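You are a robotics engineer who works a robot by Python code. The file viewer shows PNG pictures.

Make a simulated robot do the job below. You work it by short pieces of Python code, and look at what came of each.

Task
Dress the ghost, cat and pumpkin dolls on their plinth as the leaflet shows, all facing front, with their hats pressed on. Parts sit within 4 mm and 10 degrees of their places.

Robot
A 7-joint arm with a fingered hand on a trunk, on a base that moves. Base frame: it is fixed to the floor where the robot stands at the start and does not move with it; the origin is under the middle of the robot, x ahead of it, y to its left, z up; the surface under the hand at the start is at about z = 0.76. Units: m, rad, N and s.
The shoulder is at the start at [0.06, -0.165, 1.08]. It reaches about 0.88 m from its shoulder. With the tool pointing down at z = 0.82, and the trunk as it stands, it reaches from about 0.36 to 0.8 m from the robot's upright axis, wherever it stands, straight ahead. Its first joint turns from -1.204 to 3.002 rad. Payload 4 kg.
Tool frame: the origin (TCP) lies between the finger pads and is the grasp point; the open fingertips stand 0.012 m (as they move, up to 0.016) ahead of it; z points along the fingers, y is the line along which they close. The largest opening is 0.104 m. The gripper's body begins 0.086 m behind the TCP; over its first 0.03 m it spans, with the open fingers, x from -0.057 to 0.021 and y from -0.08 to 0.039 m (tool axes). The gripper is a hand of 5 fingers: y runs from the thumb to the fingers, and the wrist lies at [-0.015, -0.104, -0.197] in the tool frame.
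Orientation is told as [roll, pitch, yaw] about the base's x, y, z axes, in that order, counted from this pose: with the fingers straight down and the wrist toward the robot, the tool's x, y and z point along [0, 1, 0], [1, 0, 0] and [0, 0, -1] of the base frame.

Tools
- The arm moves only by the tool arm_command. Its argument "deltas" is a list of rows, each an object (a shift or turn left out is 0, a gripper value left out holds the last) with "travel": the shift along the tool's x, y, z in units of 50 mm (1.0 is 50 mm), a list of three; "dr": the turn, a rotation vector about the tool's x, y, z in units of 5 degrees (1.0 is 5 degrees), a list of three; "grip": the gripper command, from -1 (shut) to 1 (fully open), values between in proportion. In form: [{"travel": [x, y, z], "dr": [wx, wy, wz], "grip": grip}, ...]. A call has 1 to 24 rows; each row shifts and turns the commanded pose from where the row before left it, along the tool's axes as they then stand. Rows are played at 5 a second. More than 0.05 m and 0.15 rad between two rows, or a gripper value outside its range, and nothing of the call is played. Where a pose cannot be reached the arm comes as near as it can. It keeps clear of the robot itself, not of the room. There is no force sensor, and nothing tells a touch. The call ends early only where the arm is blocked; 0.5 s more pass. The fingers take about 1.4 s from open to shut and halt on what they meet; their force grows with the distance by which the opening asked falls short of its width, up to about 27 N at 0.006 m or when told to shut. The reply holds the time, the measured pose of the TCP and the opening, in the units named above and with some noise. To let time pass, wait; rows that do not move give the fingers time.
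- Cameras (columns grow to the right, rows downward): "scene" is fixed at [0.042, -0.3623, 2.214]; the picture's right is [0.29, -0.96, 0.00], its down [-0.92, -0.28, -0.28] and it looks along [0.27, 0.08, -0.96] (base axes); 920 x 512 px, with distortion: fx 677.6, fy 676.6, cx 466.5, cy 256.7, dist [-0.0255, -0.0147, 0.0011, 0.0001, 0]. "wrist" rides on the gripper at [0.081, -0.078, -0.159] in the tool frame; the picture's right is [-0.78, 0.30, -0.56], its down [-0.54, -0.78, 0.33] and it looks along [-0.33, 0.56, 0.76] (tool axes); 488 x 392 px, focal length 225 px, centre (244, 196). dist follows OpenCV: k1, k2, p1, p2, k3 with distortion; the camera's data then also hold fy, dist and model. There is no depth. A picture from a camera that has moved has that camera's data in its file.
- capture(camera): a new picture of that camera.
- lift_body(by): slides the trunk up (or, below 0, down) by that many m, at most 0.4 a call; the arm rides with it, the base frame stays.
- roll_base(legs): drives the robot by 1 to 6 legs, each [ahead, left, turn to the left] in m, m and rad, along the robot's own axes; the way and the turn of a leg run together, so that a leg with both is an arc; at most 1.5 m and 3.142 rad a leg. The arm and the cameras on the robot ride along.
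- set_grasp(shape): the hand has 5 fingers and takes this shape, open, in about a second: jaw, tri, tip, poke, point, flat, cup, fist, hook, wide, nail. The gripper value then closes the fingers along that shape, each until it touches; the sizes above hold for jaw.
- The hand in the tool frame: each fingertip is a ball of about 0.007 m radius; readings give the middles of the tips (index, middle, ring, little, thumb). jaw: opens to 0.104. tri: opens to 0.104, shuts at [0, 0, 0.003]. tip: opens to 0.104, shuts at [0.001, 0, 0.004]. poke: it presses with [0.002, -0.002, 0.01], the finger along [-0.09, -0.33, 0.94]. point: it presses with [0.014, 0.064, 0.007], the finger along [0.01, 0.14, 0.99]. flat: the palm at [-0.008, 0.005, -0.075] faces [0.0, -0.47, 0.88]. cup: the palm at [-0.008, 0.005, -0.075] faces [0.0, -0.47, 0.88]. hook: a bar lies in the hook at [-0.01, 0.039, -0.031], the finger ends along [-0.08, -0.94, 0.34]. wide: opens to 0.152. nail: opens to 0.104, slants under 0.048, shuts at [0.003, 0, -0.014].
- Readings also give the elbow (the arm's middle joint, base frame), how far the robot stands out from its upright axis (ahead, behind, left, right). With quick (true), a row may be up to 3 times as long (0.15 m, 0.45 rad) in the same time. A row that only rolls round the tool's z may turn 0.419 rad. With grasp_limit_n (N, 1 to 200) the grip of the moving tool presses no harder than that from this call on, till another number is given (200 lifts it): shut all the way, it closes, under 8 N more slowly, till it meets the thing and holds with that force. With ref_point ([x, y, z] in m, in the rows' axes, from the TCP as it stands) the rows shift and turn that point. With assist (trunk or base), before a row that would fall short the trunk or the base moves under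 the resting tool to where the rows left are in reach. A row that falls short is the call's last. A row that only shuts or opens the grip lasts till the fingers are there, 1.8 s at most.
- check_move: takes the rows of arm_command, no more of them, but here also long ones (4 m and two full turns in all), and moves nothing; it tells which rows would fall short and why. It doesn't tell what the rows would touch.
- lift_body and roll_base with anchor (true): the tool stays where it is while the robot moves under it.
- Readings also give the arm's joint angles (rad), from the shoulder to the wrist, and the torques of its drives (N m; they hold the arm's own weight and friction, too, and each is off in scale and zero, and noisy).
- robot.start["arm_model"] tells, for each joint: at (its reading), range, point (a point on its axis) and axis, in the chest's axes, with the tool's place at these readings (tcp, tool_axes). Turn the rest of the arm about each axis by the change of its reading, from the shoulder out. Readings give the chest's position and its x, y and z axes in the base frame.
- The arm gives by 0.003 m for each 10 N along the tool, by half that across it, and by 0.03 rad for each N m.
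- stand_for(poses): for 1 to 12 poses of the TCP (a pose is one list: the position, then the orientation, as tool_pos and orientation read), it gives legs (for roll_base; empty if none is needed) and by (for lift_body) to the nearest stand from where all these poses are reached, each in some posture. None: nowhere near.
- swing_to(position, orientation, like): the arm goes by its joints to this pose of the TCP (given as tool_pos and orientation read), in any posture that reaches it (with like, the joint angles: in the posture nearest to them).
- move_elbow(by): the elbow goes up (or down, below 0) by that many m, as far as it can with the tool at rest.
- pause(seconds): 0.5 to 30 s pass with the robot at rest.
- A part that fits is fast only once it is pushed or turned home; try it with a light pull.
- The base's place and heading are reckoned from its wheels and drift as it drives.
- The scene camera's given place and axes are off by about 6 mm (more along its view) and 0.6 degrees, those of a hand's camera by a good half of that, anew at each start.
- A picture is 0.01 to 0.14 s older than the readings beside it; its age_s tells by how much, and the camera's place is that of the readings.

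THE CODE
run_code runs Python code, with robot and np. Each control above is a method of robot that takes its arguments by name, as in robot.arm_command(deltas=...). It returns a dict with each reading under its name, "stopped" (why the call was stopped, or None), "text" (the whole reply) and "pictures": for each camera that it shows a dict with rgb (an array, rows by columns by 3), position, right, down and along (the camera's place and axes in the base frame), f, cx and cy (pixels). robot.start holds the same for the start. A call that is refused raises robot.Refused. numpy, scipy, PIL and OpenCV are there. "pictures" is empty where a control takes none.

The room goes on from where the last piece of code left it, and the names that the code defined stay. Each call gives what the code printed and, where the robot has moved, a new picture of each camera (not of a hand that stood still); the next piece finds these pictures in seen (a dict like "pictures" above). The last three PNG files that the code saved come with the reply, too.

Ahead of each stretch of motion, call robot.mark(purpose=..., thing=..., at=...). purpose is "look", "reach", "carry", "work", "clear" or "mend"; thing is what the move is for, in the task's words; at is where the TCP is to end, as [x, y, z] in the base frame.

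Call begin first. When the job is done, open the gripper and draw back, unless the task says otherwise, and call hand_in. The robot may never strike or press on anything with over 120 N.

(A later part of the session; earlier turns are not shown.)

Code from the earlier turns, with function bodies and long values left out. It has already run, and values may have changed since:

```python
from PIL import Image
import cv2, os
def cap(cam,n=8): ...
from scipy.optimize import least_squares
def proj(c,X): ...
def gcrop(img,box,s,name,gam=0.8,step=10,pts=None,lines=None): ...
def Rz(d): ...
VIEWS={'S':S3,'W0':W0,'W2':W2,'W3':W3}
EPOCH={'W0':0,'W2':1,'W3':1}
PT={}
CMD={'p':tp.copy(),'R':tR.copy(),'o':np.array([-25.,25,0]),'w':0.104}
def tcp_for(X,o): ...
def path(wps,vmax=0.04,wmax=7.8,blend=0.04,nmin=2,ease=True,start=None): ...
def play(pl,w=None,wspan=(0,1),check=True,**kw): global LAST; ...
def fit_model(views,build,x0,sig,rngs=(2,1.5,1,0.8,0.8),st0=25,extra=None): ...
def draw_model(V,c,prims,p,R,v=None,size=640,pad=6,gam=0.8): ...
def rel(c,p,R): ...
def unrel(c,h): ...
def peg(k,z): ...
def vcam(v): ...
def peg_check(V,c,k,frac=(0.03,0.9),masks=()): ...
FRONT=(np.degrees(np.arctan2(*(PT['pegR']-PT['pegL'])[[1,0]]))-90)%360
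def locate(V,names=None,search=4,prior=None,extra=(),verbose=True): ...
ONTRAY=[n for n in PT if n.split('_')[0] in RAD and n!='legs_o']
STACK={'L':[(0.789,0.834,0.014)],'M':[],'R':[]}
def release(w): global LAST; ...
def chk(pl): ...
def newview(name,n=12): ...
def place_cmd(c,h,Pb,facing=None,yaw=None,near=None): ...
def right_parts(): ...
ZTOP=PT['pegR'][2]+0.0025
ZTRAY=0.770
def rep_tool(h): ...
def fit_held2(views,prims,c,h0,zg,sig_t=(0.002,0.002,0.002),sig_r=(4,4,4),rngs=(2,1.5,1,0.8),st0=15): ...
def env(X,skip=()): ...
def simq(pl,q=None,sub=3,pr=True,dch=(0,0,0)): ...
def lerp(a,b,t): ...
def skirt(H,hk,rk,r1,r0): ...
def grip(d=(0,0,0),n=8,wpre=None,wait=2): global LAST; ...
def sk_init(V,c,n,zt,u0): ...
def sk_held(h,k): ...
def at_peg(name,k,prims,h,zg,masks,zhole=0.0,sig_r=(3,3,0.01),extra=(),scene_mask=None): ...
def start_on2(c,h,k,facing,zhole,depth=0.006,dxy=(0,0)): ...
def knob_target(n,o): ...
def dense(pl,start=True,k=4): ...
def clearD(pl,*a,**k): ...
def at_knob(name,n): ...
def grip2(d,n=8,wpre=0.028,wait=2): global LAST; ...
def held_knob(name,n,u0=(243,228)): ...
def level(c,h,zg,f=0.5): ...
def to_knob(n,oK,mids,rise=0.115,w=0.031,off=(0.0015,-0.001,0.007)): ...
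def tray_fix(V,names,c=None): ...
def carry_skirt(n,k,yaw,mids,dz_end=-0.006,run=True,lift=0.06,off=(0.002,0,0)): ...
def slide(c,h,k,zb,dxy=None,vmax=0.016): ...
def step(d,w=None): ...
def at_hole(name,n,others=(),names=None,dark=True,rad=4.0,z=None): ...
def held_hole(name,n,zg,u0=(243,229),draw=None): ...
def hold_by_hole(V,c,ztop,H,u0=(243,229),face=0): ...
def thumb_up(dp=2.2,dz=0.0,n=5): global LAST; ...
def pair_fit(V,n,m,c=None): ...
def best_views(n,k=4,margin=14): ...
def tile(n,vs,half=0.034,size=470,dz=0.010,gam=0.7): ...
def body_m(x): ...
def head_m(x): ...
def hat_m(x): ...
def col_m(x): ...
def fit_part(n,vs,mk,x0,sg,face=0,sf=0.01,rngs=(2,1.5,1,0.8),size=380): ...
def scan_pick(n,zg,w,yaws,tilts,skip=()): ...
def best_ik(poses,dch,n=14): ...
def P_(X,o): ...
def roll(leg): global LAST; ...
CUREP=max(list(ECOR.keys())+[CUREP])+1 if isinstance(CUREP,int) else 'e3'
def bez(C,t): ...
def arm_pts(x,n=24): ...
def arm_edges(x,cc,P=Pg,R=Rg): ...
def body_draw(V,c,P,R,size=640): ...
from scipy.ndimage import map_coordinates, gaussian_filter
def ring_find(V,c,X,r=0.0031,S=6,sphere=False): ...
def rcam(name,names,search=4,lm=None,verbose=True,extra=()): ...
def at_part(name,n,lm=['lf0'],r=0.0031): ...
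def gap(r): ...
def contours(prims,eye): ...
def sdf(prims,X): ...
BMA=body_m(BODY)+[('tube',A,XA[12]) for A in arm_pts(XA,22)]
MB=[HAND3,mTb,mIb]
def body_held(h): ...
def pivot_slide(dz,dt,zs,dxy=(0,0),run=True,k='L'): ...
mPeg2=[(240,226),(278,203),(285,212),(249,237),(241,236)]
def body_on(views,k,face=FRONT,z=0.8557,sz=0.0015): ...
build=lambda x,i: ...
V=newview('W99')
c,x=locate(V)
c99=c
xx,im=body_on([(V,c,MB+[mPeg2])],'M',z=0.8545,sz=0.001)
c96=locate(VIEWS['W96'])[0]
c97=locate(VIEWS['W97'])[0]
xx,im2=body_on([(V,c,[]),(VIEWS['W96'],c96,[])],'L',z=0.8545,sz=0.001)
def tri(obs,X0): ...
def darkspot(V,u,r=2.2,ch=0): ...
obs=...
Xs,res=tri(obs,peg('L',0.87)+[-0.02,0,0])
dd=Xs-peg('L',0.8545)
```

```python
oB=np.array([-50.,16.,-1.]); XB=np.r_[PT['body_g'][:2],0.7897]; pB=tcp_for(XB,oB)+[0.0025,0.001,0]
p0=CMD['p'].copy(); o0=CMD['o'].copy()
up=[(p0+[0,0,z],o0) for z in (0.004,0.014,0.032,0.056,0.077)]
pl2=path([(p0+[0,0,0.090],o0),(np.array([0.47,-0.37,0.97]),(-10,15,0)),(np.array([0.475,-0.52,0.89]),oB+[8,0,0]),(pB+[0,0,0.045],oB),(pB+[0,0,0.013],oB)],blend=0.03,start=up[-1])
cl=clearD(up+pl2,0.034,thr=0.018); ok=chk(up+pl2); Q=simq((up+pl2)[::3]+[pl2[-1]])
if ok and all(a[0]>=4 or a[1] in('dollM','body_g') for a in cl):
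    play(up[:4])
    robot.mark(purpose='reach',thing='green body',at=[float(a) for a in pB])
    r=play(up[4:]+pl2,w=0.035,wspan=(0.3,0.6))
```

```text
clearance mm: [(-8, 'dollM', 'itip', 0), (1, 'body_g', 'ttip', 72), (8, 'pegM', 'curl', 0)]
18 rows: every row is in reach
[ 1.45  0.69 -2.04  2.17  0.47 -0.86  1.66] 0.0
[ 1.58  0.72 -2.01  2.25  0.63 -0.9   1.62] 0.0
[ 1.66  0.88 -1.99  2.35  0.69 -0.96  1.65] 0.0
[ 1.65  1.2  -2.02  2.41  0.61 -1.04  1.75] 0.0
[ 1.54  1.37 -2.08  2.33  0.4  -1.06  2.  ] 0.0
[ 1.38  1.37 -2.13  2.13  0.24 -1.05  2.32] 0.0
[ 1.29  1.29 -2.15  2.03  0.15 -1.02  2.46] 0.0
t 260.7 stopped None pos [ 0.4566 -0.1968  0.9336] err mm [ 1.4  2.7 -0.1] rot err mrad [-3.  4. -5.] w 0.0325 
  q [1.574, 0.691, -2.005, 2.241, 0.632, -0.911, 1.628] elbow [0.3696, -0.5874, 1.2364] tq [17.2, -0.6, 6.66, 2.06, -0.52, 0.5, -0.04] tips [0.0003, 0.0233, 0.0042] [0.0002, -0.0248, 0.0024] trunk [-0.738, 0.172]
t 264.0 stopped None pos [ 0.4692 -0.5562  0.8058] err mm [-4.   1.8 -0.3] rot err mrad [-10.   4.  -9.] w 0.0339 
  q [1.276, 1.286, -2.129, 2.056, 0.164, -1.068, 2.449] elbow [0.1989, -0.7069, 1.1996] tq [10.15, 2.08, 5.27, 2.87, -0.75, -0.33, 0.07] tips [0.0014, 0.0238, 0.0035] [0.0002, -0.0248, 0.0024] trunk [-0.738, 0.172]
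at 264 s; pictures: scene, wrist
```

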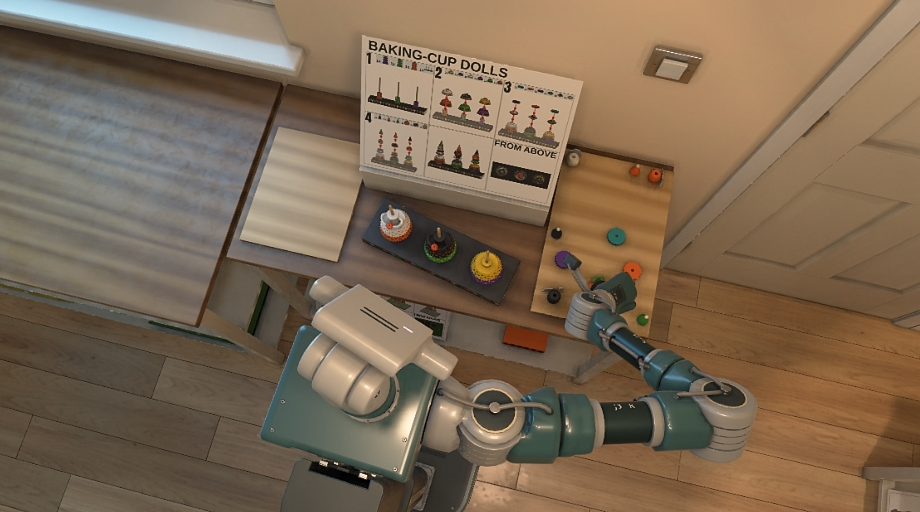

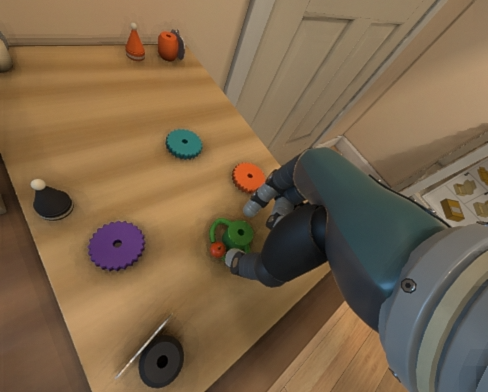

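```python
V,c,X,d=at_part('W100','body_g'); c100=c
S=cap('scene',10); VIEWS['S100']=S; EPOCH['S100']=CUREP
Pk=np.r_[X[:2],ZTRAY]
build=lambda x,i:(BMA,Pk+[x[0],x[1],0],Rz(95.6+x[2]))
xx,sd,D,rm=fit_model([(V,c,MB)],build,np.zeros(3),[.0005,.0005,4],rngs=(1.5,1,0.8),st0=8); print(xx,sd,rm)
im=draw_model(V,c,*build(xx,0),v=D[0][3],gam=0.6)
Image.fromarray(np.hstack([im,cv2.resize(gcrop(S['rgbf'],(410,215,470,275),9,None),(640,640))])).save('a.png')
Image.fromarray(np.hstack([cv2.resize(gcrop(V['rgbf'],(80,205,160,285),8,None,gam=0.7),(640,640)),cv2.resize(gcrop(V['rgbf'],(110,308,190,388),8,None,gam=0.6),(640,640)),cv2.resize(gcrop(V['rgbf'],(15,165,85,235),8,None,gam=0.6),(640,640))])).save('b.png')
```

```text
located by 8 corr [ 0.5  0.1  0.3  1.  -1.8 -1.3] res px 0.122
  holes 8 [[0.1, 0.1], [0.1, 0.1], [-0.3, -0.5], [0.0, 0.2], [0.4, 0.0], [-0.2, -0.5], [-0.0, 0.1], [-0.1, 0.1]] tool-cmd [-4.1  1.7 -0. ]
body_g px [240.4 231.8] at [ 0.4718 -0.5587  0.7935] rel pinch [ 1.73 -2.67 -9.16] along/across [ 3.16 -0.39 -9.16]
[ 0.0001  0.     -0.1785] [0.0001 0.0001 0.377 ] 0.19288758776362297
at 264 s; pictures: a.png, b.png
```

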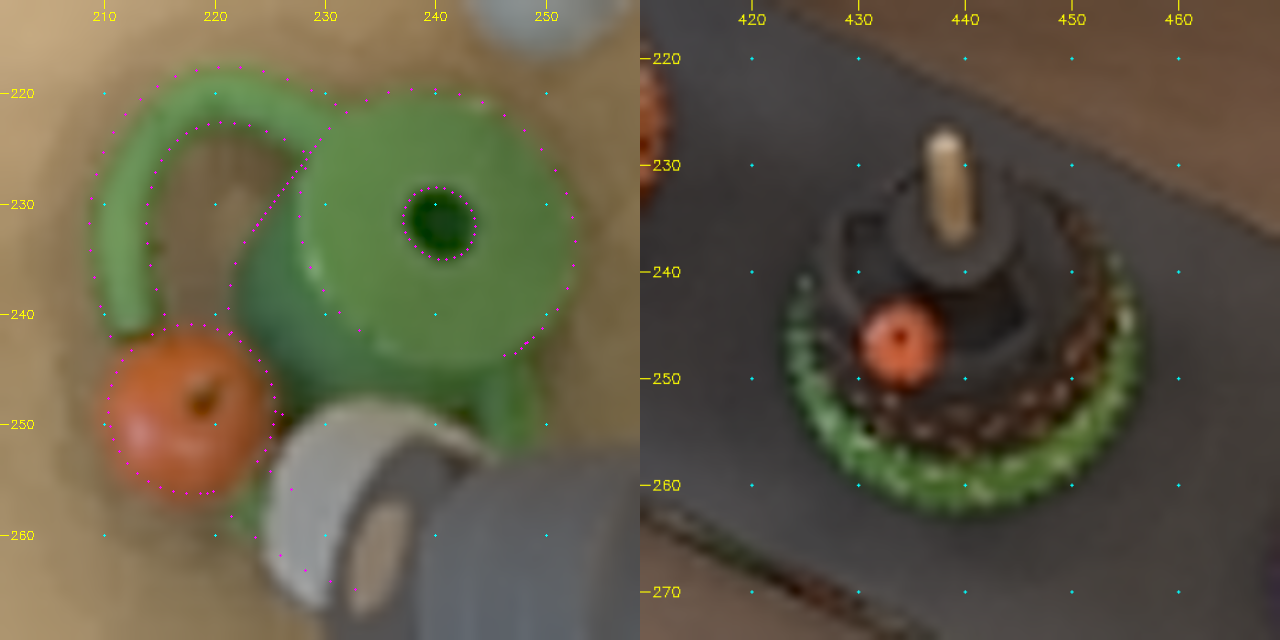

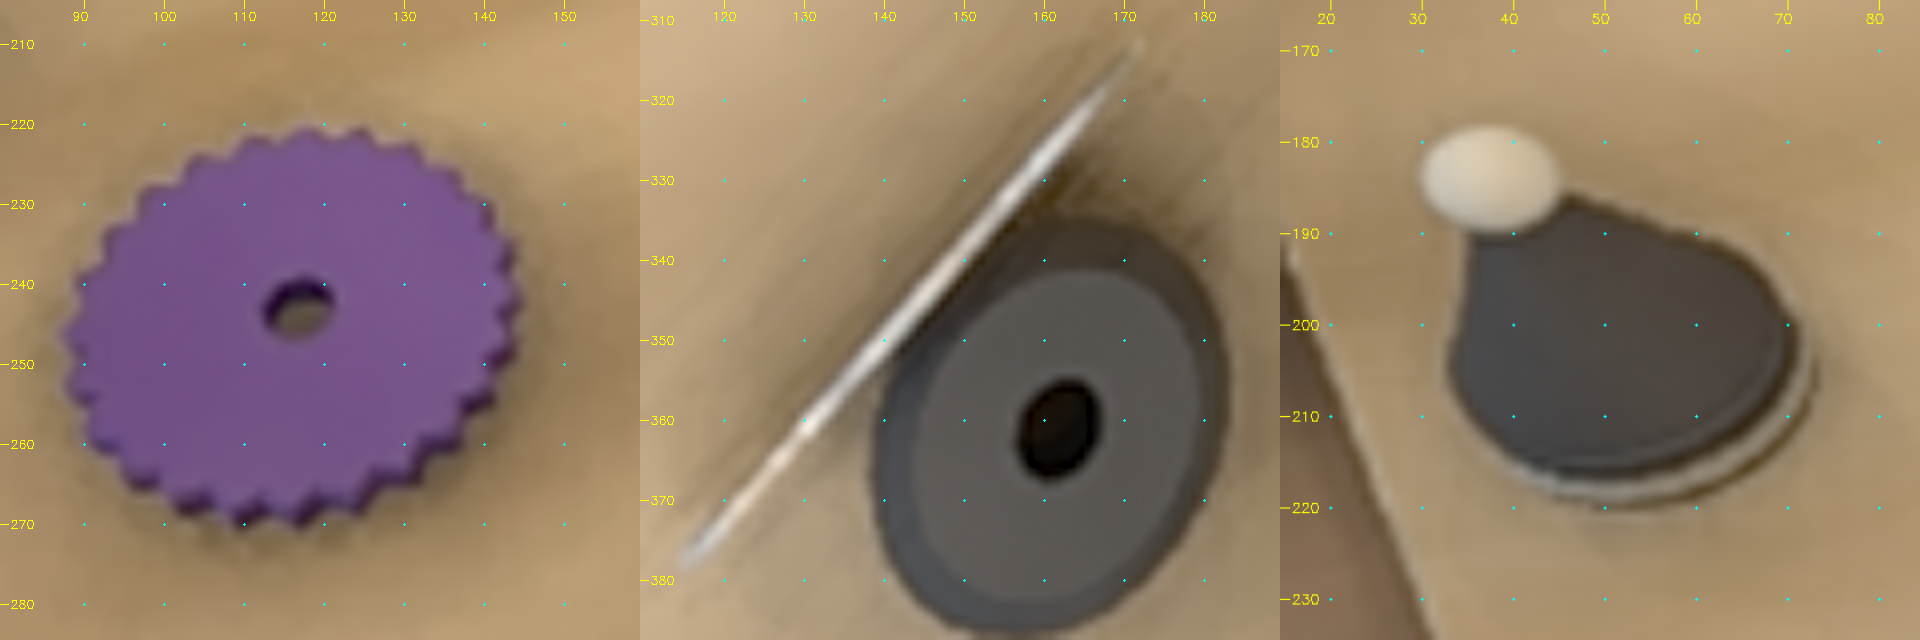

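```python
r=step(d+[0,0,-0.004]+Rz(-50)@np.array([0,0.0003,0]))
```

```text
t 265.0 stopped None pos [ 0.4714 -0.5586  0.7933] err mm [-3.8  1.9  0.4] rot err mrad [-8.  5. -7.] w 0.0339 
  q [1.246, 1.265, -2.128, 2.018, 0.143, -1.047, 2.475] elbow [0.2022, -0.7018, 1.1905] tq [10.58, 2.67, 4.98, 3.49, -0.8, -0.62, 0.06] tips [0.0014, 0.0238, 0.0035] [0.0002, -0.0248, 0.0024] trunk [-0.738, 0.172]
at 265 s; pictures: scene, wrist
```

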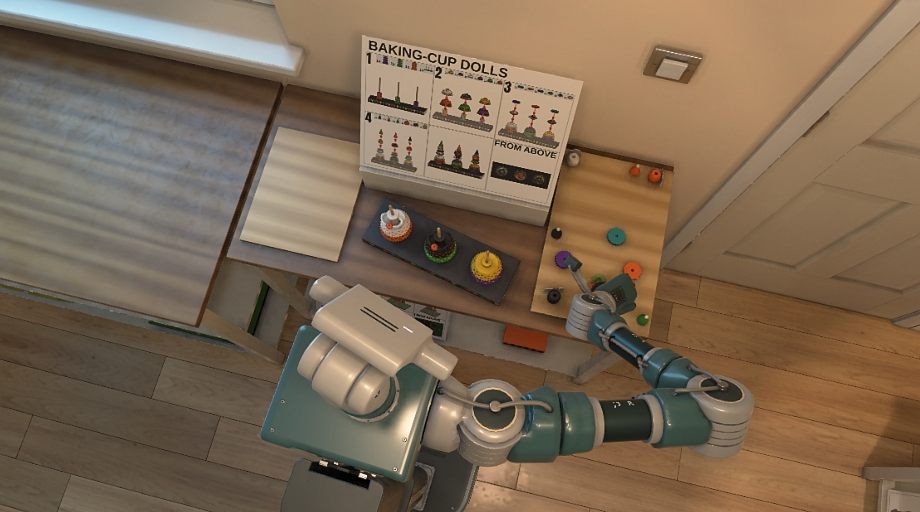

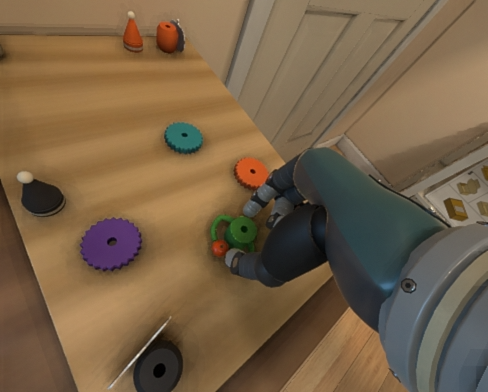

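```python
V,c,X,d=at_part('W101','body_g')
Image.fromarray(gcrop(V['rgbf'],(190,190,290,290),8,None,gam=0.6)).save('a.png')
```

```text
located by 8 corr [ 1.4 -0.9  0.1  0.1 -1.3 -1.4] res px 0.111
  holes 8 [[0.1, 0.9], [0.2, -0.1], [-0.4, -0.4], [-0.0, 0.1], [0.5, -0.2], [-0.2, 0.1], [0.1, -0.0], [-0.1, -0.0]] tool-cmd [-4.5  1.4  0. ]
body_g px [243.6 228.6] at [ 0.4724 -0.5592  0.7935] rel pinch [ 0.75 -0.38  3.94] along/across [0.78 0.33 3.94]
at 265 s; pictures: a.png
```

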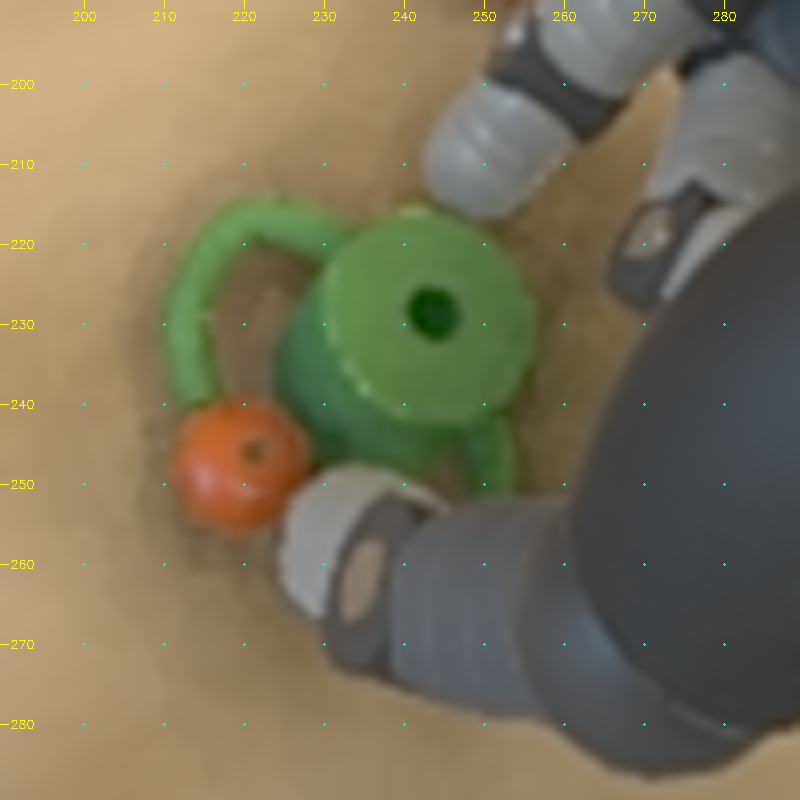

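```python
Xk=X.copy()
r=grip(Rz(-50)@np.array([0.0003,0.0004,0.0002]),n=6); print(gap(r))
```

```text
t 266.7 stopped None pos [ 0.471  -0.5583  0.7942] err mm [-4.7  2.2  1.1] rot err mrad [-10.   7.  -7.] w 0.0188 
  q [1.248, 1.265, -2.126, 2.016, 0.147, -1.047, 2.471] elbow [0.2001, -0.7048, 1.1946] tq [10.67, 2.25, 5.06, 3.13, -0.69, -0.5, 0.01] tips [0.0002, 0.015, 0.0035] [0.0, -0.0199, 0.0031] trunk [-0.738, 0.172]
0.0209
at 267 s; pictures: scene, wrist
```

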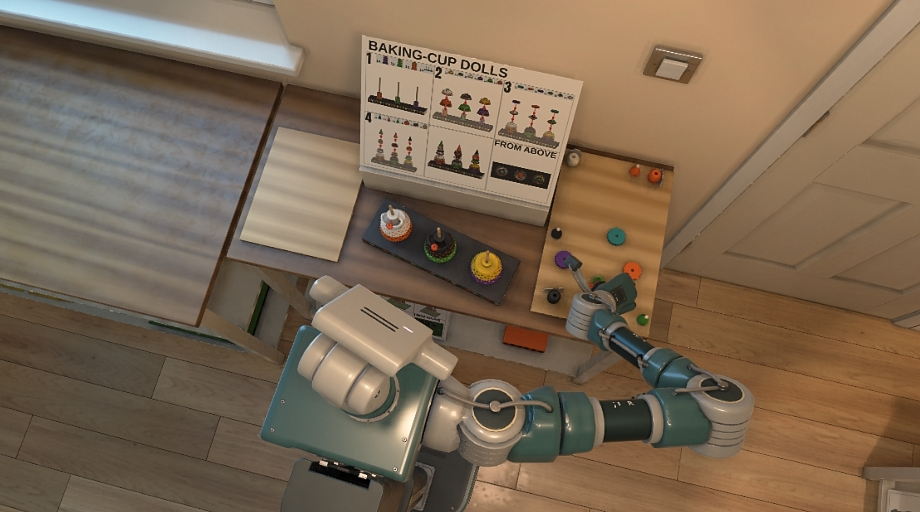

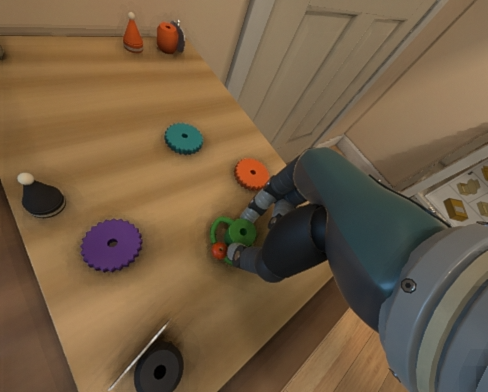

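```python
V=newview('W102'); c=rcam('W102',[n for n in right_parts() if n!='body_g'],lm=['lf0'])
h0=rel(c,np.r_[Xk[:2]*0.5+PT['body_g'][:2]*0.5,ZTRAY],Rz(95.4))
h,im=fit_held2([(V,c,MB)],BMA,c,h0,0.0197,sig_t=(0.001,0.001,0.0003),sig_r=(1.5,1.5,3),st0=8); rep_tool(h)
Image.fromarray(np.hstack([im,cv2.resize(gcrop(V['rgbf'],(200,200,280,280),8,None,gam=0.6),(640,640))])).save('a.png')
hk=level(c,h,0.0197,0.5)
pa,oa=place_cmd(c,hk,peg('R',ZTOP+0.012),facing=FRONT,near=25); pa=pa+[0.001,-0.001,0.0005]; print(pa,oa)
print(ring_find(V,c,unrel(c,h)[0]+[0,0,0.0235],0.0031,3))
```

```text
located by 7 corr [ 0.2 -0.1  0.   0.4  0.5 -2.4] res px 0.126
  holes 7 [[0.1, 0.1], [-0.3, -0.5], [0.1, 0.1], [0.3, 0.0], [-0.2, 0.2], [0.0, 0.1], [-0.0, -0.1]] tool-cmd [-4.   1.3  0.3]
held shift mm [-0.27  1.35  0.13] rot deg [-5.35 -2.28  3.33] sd [0.09 0.17 0.32] [0.67 0.59 0.51] res 0.2
  axis [-0.0425  0.092   0.9949] facing 98.7 bottom [ 0.4726 -0.5594  0.7702]
axis point nearest the pinch [ 0.1 -1.5  0.2] at height 19.8 axis in tool [ 0.2904 -0.0795 -0.9536] side axis in tool [-0.8356 -0.5068 -0.2122]
[ 0.4382 -0.3066  0.9623] [20.3149 16.2025  1.821 ]
[242.6895 231.4299]
at 267 s; pictures: a.png
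```

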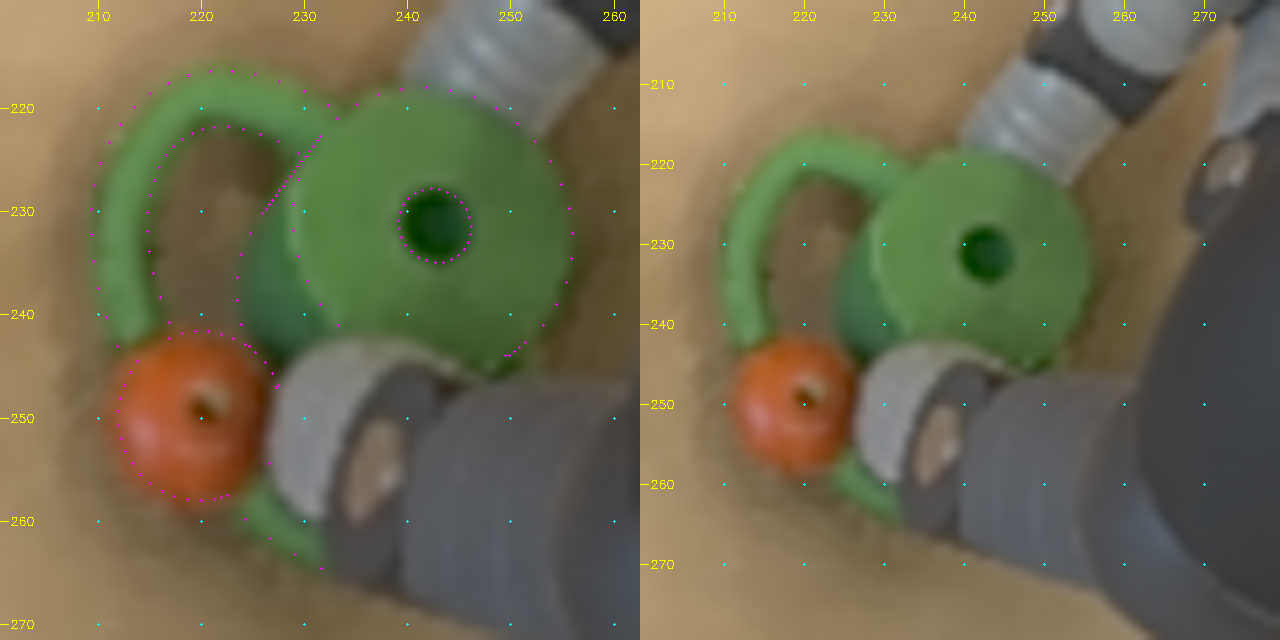

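```python
h100=rel(c100,np.r_[PT['body_g'][:2],ZTRAY],Rz(95.4))
hb,im=fit_held2([(VIEWS['W100'],c100,MB)],BMA,c100,h100,0.0197,sig_t=(0.001,0.001,0.0003),sig_r=(1.5,1.5,3),st0=8)
# refine the body model on the upright views
def bma(x):
    H,r,px,pz,pr,ph=x[:6]; out=[('cone',np.zeros(2),0,H,r,r,'tsb',36),('ring',(0,0),H,0.0032),('ell',np.array([px,0,pz]),np.array([pr,pr,ph]),0.0)]
    for t in BMA[3:]: out.append(('tube',t[1]*[1+x[8]*50,1+x[9]*50,1]+[0,0,x[6]],t[2]+x[7]))
    return out
c92=rcam('W92',right_parts()+['body_k'],lm=['lf0'],verbose=False)
views=[(VIEWS['W100'],c100,MB),(VIEWS['W92'],c92,MB),(VIEWS['W96'],c96,[]),(VIEWS['W99'],c99,[])]
def build(x,i):
    if i==0: return bma(x),np.r_[PT['body_g'][:2]+x[10:12],ZTRAY],Rz(95.4+x[12])
    if i==1: return bma(x),np.r_[PT['body_k'][:2]+x[13:15],ZTRAY],Rz(89.6+x[15])
    return bma(x),peg('L',0.8545)+x[16:19],Rz(176.5+x[19])
x0=[0.0235,0.0123,0.0218,0.0092,0.0071,0.005,0,0,0,0]+[0]*10
xx,sd,D,rm=fit_model(views,build,x0,[.0005,.0004,.001,.001,.0006,.0006,.001,.0004,.0005,.0005,.0003,.0003,3,.0003,.0003,3,.0005,.0005,.001,3],rngs=(1.5,1,0.8),st0=10)
print((xx[:10]*1e3).round(2),(sd[:10]*1e3).round(2),xx[10:],rm)
Image.fromarray(np.hstack([draw_model(v[0],v[1],*build(xx,i),v=d_[3],gam=0.6,size=470) for i,(v,d_) in enumerate(zip(views,D))])).save('a.png')
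BMA2=bma(xx)
hb,im=fit_held2([(VIEWS['W100'],c100,MB)],BMA2,c100,h100,0.0197,sig_t=(0.001,0.001,0.0003),sig_r=(1.5,1.5,3),st0=8)
h,im=fit_held2([(V,c,MB)],BMA2,c,h0,0.0197,sig_t=(0.001,0.001,0.0003),sig_r=(1.5,1.5,3),st0=8); rep_tool(h)
Image.fromarray(im).save('b.png')
```

```text
held shift mm [0.16 0.17 0.22] rot deg [-0.39 -0.57  0.24] sd [0.09 0.19 0.39] [0.7  0.53 0.43] res 0.18
  axis [-0.0099  0.0068  0.9999] facing 95.6 bottom [ 0.4721 -0.5587  0.7702]
[23.43 12.34 22.42  9.23  7.3   5.35  1.96 -0.19  0.74 -0.58] [0.27 0.04 0.17 0.44 0.08 0.5  0.3  0.04 0.12 0.07] [ 0.0002 -0.      0.5459 -0.0001  0.0003  0.8253  0.0006 -0.0002 -0.0002  2.4631] 0.19203771522353172
held shift mm [ 0.25 -0.07 -0.06] rot deg [-0.97 -0.78  0.87] sd [0.08 0.14 0.28] [0.73 0.58 0.51] res 0.19
  axis [-0.0137  0.0168  0.9998] facing 96.3 bottom [ 0.4722 -0.5591  0.7699]
held shift mm [-0.23  1.27  0.02] rot deg [-5.35 -2.09  2.52] sd [0.08 0.15 0.27] [0.69 0.61 0.52] res 0.21
  axis [-0.0385  0.0923  0.995 ] facing 97.8 bottom [ 0.4726 -0.5595  0.7701]
axis point nearest the pinch [ 0.1 -1.5  0.2] at height 19.9 axis in tool [ 0.2936 -0.0772 -0.9528] side axis in tool [-0.8278 -0.519  -0.213 ]
at 267 s; pictures: a.png, b.png
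```

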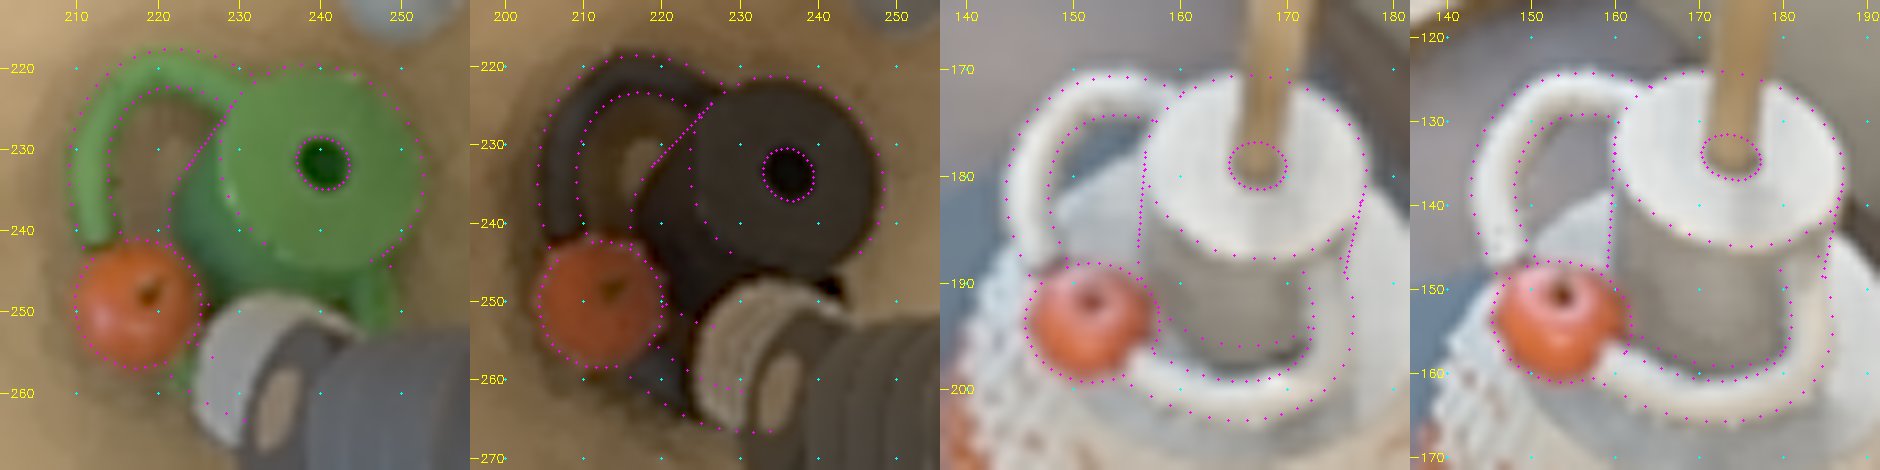

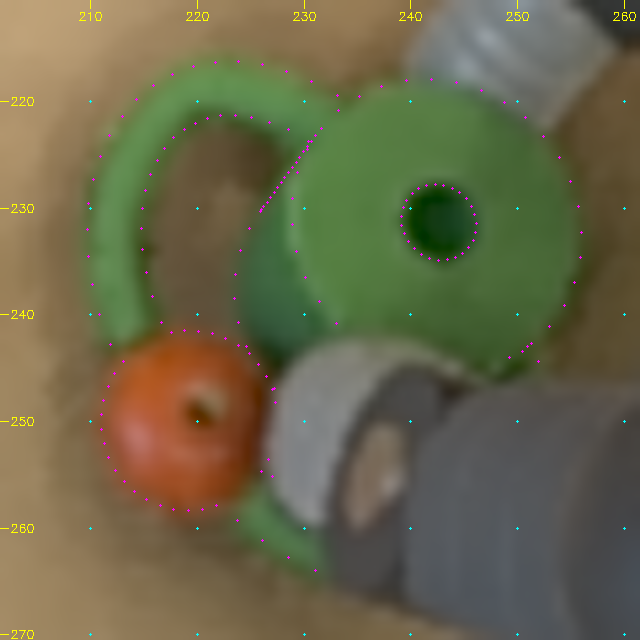

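```python
ONTRAY.remove('body_g')
hk=level(c,h,0.0197,0.3)
pa,oa=place_cmd(c,hk,peg('R',ZTOP+0.012),facing=FRONT,near=25); pa=pa+[0.001,-0.001,0.0005]; print(pa,oa)
robot.mark(purpose='carry',thing='green body',at=[float(a) for a in pa])
p0=CMD['p'].copy(); o0=CMD['o'].copy()
up=[(p0+[0,0,z],o0) for z in (0.004,0.014)]
pl=up+path([(p0+[0,0,0.06],o0),(np.array([0.465,-0.46,0.945]),(-15,16,1)),(np.array([0.445,-0.345,0.978]),oa-[5,0,0]),(pa+[0,0,0.010],oa),(pa,oa)],blend=0.04,vmax=0.03,start=up[-1])
cl=clearD(pl,0.022,held=body_held(hk),thr=0.02); ok=chk(pl); Q=simq(pl[::2]+[pl[-1],(pa-[0,0,0.085],oa)])
```

```text
[ 0.4382 -0.3066  0.9624] [20.8168 16.6126  2.9038]
clearance mm: [(-9, 'table', 'held', 0), (4, 'pegR', 'held', 60)]
15 rows: every row is in reach
[ 1.26  1.28 -2.12  2.01  0.15 -1.01  2.45] 0.0
[ 1.31  1.33 -2.11  2.06  0.21 -1.03  2.38] 0.0
[ 1.41  1.43 -2.06  2.2   0.31 -1.01  2.14] 0.0
[ 1.5   1.48 -2.02  2.29  0.46 -0.91  1.82] 0.0
[ 1.58  1.48 -1.98  2.34  0.68 -0.84  1.5 ] 0.0
[ 1.63  1.39 -1.97  2.36  0.87 -0.79  1.26] 0.0
[ 1.67  1.24 -1.96  2.36  1.   -0.76  1.11] 0.0
[ 1.62  1.16 -1.96  2.35  0.94 -0.75  1.15] 0.0
[ 1.62  1.16 -1.96  2.35  0.94 -0.75  1.15] 0.0
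[ 1.37  1.09 -1.97  2.23  0.63 -0.64  1.28] 0.0
at 267 s; pictures: scene, wrist
```

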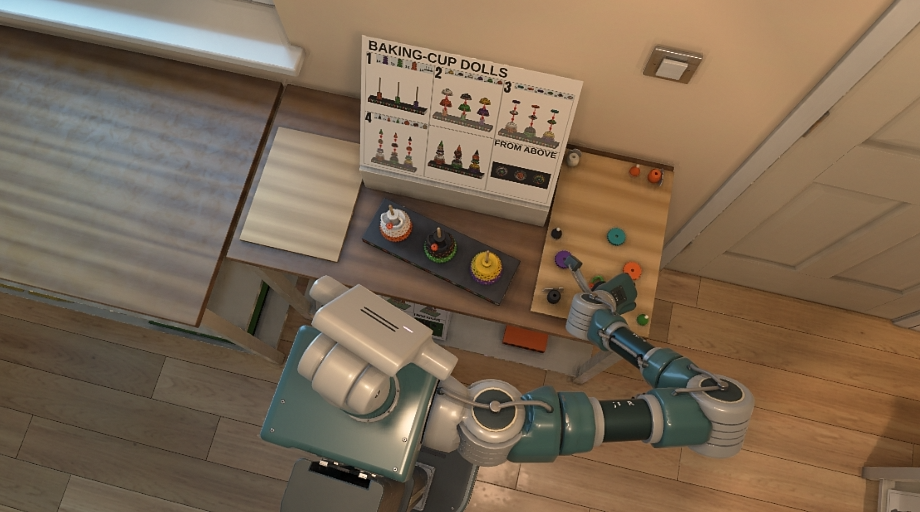

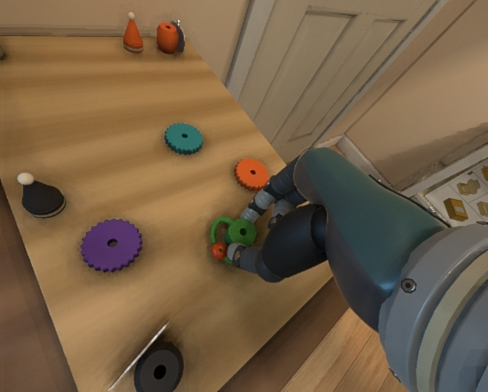

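```python
r=play(pl[:3]); print(gap(r))
V=newview('W103',4); print(ring_find(V,vcam('W103'),unrel(vcam('W103'),h)[0]+unrel(vcam('W103'),h)[1][:,2]*0.0235,0.0031,3))
if 0.0200<gap(r)<0.0225: r=play(pl[3:]); print(gap(r))
```

```text
t 267.7 stopped None pos [ 0.4726 -0.5587  0.8235] err mm [-3.1  1.8  1.6] rot err mrad [-10.   7.  -9.] w 0.0188 
  q [1.297, 1.325, -2.096, 2.087, 0.208, -1.073, 2.386] elbow [0.1888, -0.7132, 1.2039] tq [10.41, 1.67, 5.68, 2.75, -0.75, -0.34, 0.04] tips [0.0002, 0.015, 0.0035] [0.0, -0.0199, 0.0031] trunk [-0.738, 0.172]
0.0209
[242.771  231.3959]
t 270.6 stopped None pos [ 0.4372 -0.3062  0.9626] err mm [-1.   0.4  0.2] rot err mrad [-7.  5. -7.] w 0.0188 
  q [1.581, 1.145, -1.943, 2.351, 0.901, -0.766, 1.183] elbow [0.2532, -0.6884, 1.2391] tq [12.67, -0.64, 6.68, 2.33, -0.46, 0.74, 0.06] tips [0.0002, 0.015, 0.0035] [0.0, -0.0199, 0.0031] trunk [-0.738, 0.172]
0.0209
at 271 s; pictures: scene, wrist
```

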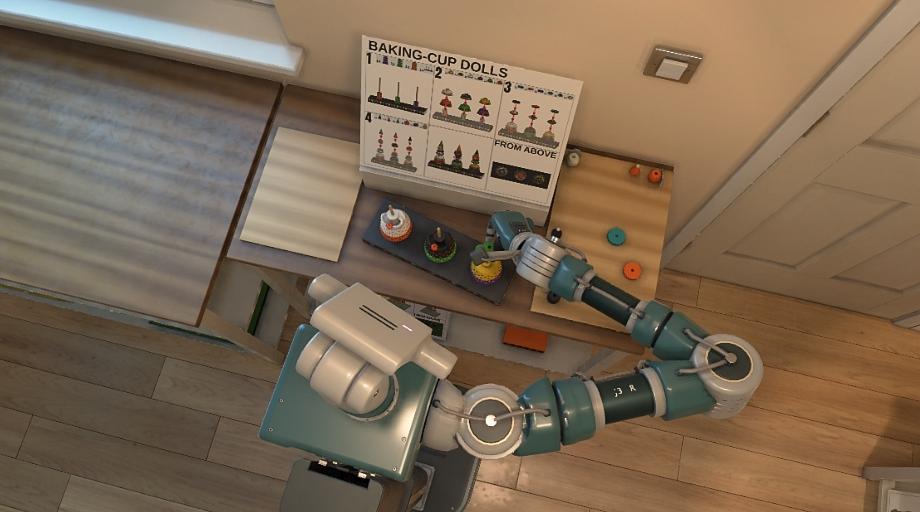

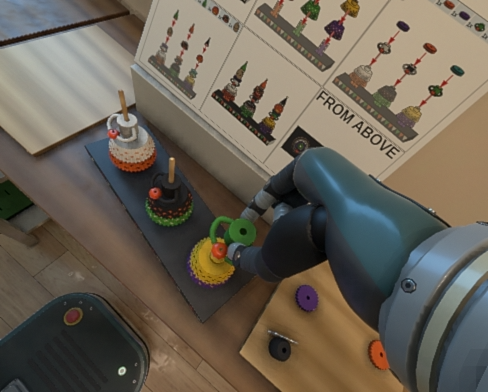

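```python
V,c,h3,im=at_peg('W104','R',BMA2,h,0.0197,MB,sig_r=(1.5,1.5,2))
for k in 'LM': peg_check(V,c,k,frac=(0.03,0.28))
Image.fromarray(np.hstack([im,cv2.resize(gcrop(V['rgbf'],(170,190,280,300),6,None,gam=0.6,pts=[proj(c,PT['pegR']),proj(c,peg('R',0.8545))]),(640,640))])).save('a.png')
```

```text
located by 25 corr [ 1.3 -1.1 -0.4 -0.9  1.  -0.4] res px 0.039
pegs seen 1 tool minus cmd [-1.7 -1.1 -1. ] [-5.  5. -4.]
held shift mm [-0.38  0.13  0.9 ] rot deg [-0.5   0.6  -0.38] sd [0.24 0.07 0.6 ] [0.58 0.72 0.49] res 0.21
  axis [-0.0147  0.0115  0.9998] facing 169.7 bottom [ 0.4347 -0.3071  0.939 ]
axis point nearest the pinch [ 0.4 -1.7  0.2] at height 19.0 axis in tool [ 0.2981 -0.0643 -0.9524] side axis in tool [-0.8216 -0.5252 -0.2217]
hole entry minus peg top [-0.78 -2.17 12.39]
peg L seen offset along [ 0.88 -0.48  0.  ] mm: nan 0.06 n 6
peg M seen offset along [ 0.73 -0.68  0.  ] mm: 0.3 0.29 n 40
at 271 s; pictures: a.png
```

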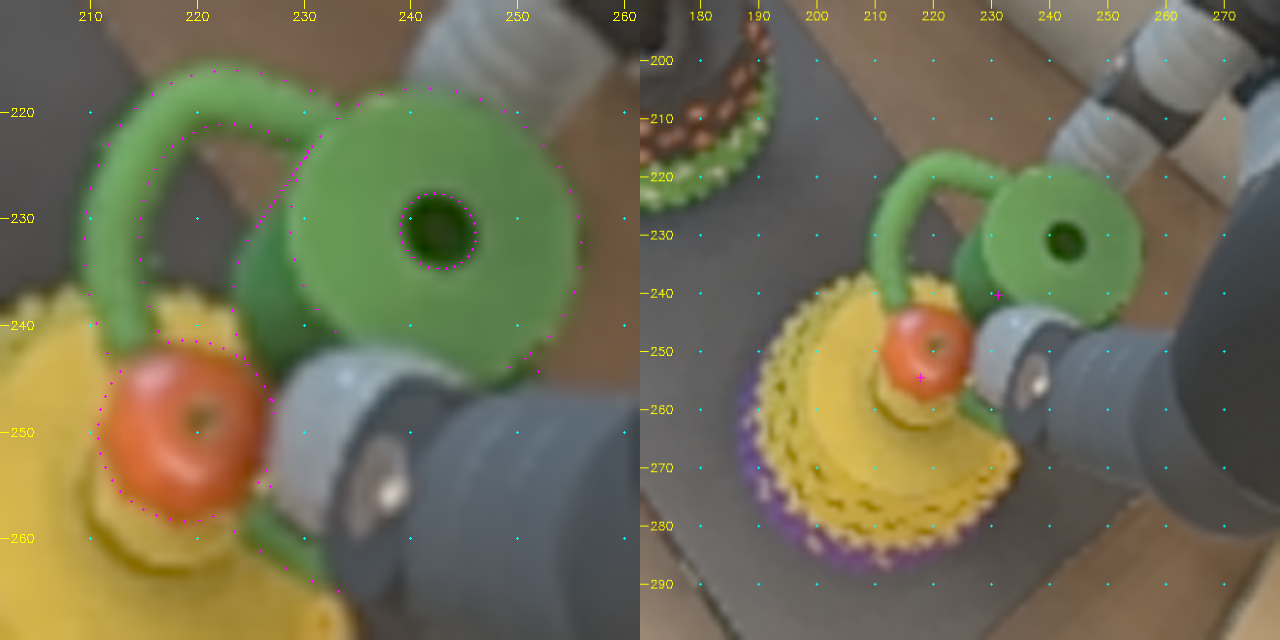

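```python
p_,R_=unrel(c,h3); hm=rel(c,p_+[0.00025,0,-0.0006],R_)
hk=level(c,hm,0.0197,0.5)
r=start_on2(c,hk,'R',FRONT,0.0,depth=0.009); print(gap(r))
```

```text
move [  0.8   2.  -11.8] [0.5 0.5 0.3]
t 272.3 stopped None pos [ 0.4383 -0.3029  0.9417] err mm [-0.7  1.7  0.1] rot err mrad [-4.  7. -8.] w 0.0185 
  q [1.524, 1.117, -1.95, 2.313, 0.852, -0.733, 1.196] elbow [0.2622, -0.6825, 1.2306] tq [13.37, -0.5, 6.25, 3.18, -0.23, 1.16, -0.01] tips [0.0002, 0.015, 0.0035] [-0.0015, -0.0208, 0.0034] trunk [-0.738, 0.172]
0.0218
at 272 s; pictures: scene, wrist
```

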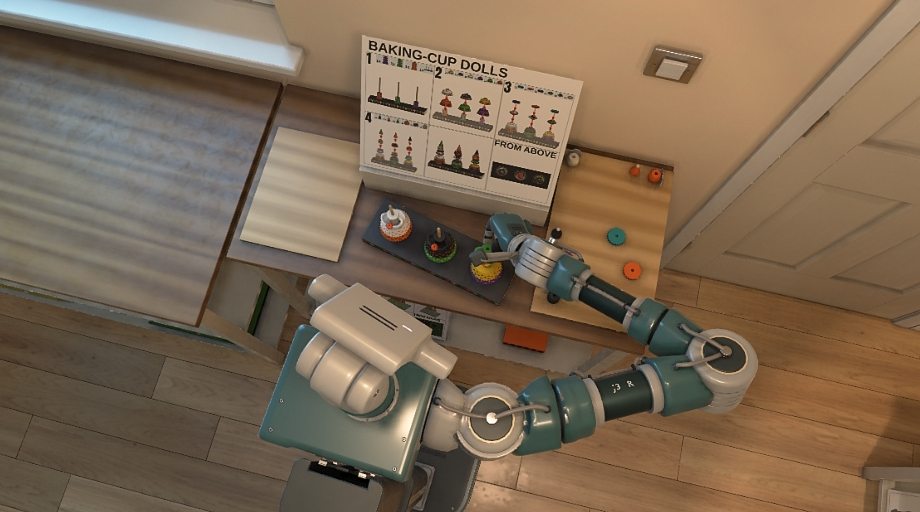

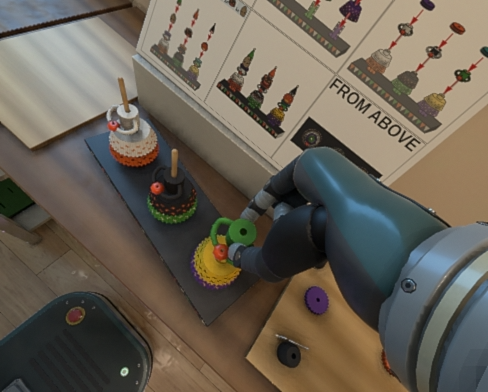

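```python
V,c,h4,im=at_peg('W105','R',BMA2,h3,0.0197,MB,sig_r=(1,1,2))
Image.fromarray(np.hstack([im,cv2.resize(gcrop(V['rgbf'],(170,190,280,300),6,None,gam=0.6,pts=[proj(c,PT['pegR']),proj(c,peg('R',0.856))]),(640,640))])).save('a.png')
print(ring_find(V,c,unrel(c,h4)[0]+[0,0,0.0235],0.0031,3)); p_,R_=unrel(c,hk); print(p_-peg('R',ZTOP))
```

```text
located by 21 corr [-0.4 -1.5  0.1  0.8  0.4  0.3] res px 0.044
pegs seen 1 tool minus cmd [-1.1  0.8 -0.8] [-5.  9. -7.]
held shift mm [ 0.26 -0.3  -0.26] rot deg [-3.23 -2.38  3.06] sd [0.24 0.07 0.6 ] [0.58 0.68 0.52] res 0.23
  axis [-0.0464  0.06    0.9971] facing 173.3 bottom [ 0.437  -0.3046  0.9182]
axis point nearest the pinch [-0.  -1.6  0.1] at height 19.2 axis in tool [ 0.3611 -0.0837 -0.9288] side axis in tool [-0.83   -0.4828 -0.2792]
hole entry minus peg top [ 1.48  0.35 -8.39]
[242.8391 231.3823]
[ 0.0005  0.0019 -0.0088]
at 272 s; pictures: a.png
```

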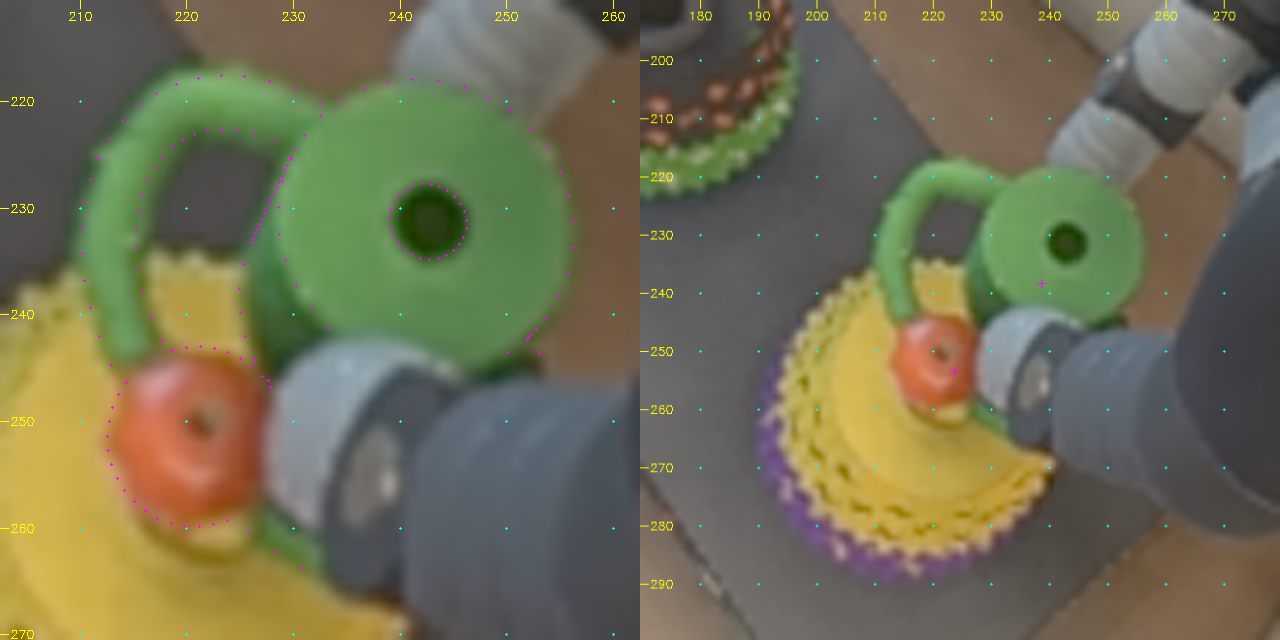

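```python
p_,R_=unrel(c,hk); dxy=np.array([-0.0004,-0.0015]); dz=0.8560-p_[2]
pl=path([(CMD['p']+[dxy[0],dxy[1],-0.004],CMD['o']),(CMD['p']+[dxy[0],dxy[1],dz],CMD['o'])],vmax=0.014,blend=0.003)
pl=[(CMD['p']+[dxy[0],dxy[1],-0.002],CMD['o'].copy())]+pl
cl=clearD(pl,0.022,skip=('dollR',),thr=0.015,tips=False); print(pl[-1],len(pl))
assert all(a[0]>=2 for a in cl)
r=play(pl); print(gap(r))
```

```text
clearance mm: [(9, 'pegR', 'curl', 18)]
(array([ 0.4386, -0.3061,  0.8798]), array([21.3377, 17.0698,  3.1938])) 7
t 274.1 stopped None pos [ 0.4373 -0.3046  0.88  ] err mm [-1.3  1.5  0.2] rot err mrad [-3.  8. -5.] w 0.0184 
  q [1.379, 1.077, -1.986, 2.222, 0.642, -0.644, 1.283] elbow [0.2686, -0.6756, 1.2018] tq [12.75, 1.33, 5.72, 3.82, -0.38, 0.49, 0.0] tips [0.0002, 0.015, 0.0035] [-0.0003, -0.0199, 0.0032] trunk [-0.738, 0.172]
0.0209
at 274 s; pictures: scene, wrist
```

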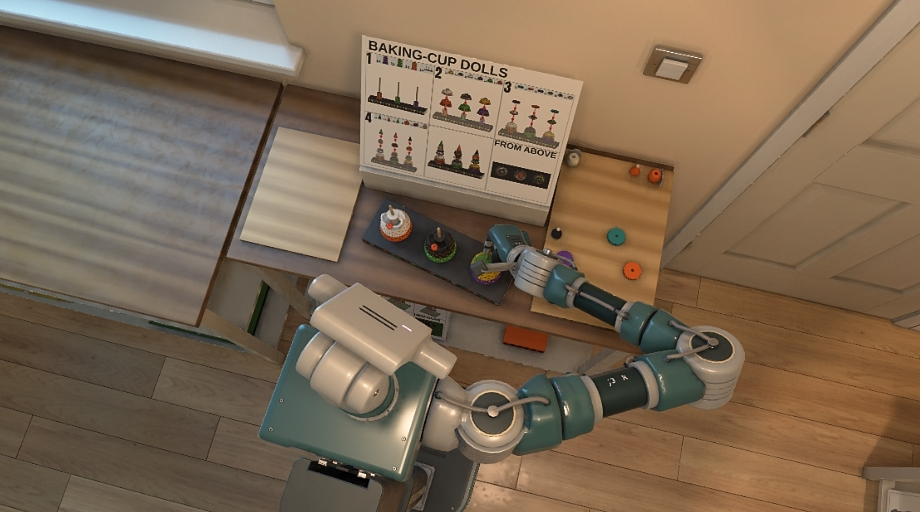

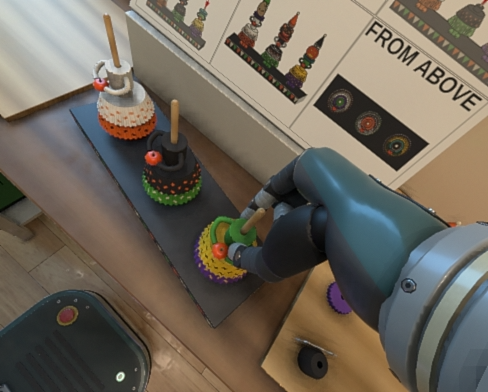

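```python
V,c,h5,im=at_peg('W106','R',BMA2,h3,0.0197,MB+[mPeg2],sig_r=(2,2,3))
Image.fromarray(np.hstack([im,cv2.resize(gcrop(V['rgbf'],(195,195,295,295),6.4,None,gam=0.6),(640,640))])).save('a.png')
BMA=BMA2
xx,im=body_on([(V,c,[])],'M',z=0.8545,sz=0.001); xx,im2=body_on([(V,c,[])],'L',z=0.8545,sz=0.001); Image.fromarray(np.hstack([im,im2])).save('b.png')
```

```text
located by 13 corr [-0.8 -0.  -0.1 -2.1 -5.5 -3. ] res px 0.068
pegs seen 1 tool minus cmd [-1.5  0.4 -1.2] [-2.  5. -7.]
held shift mm [-0.12 -0.19  1.19] rot deg [-0.75 -0.23  0.16] sd [0.26 0.08 0.7 ] [0.53 0.79 0.45] res 0.19
  axis [-0.0112  0.0159  0.9998] facing 170.3 bottom [ 0.4351 -0.3055  0.8574]
axis point nearest the pinch [ 0.2 -1.9  0.2] at height 17.8 axis in tool [ 0.3111 -0.0631 -0.9483] side axis in tool [-0.8193 -0.5234 -0.2339]
hole entry minus peg top [ -0.4   -0.51 -69.18]
body on M shift [ 0.21 -0.33 -0.01] facing 169.0 +- 0.4 res 0.18
body on L shift [ 0.83 -0.33 -0.68] facing 169.2 +- 0.5 res 0.21
at 274 s; pictures: a.png, b.png
```

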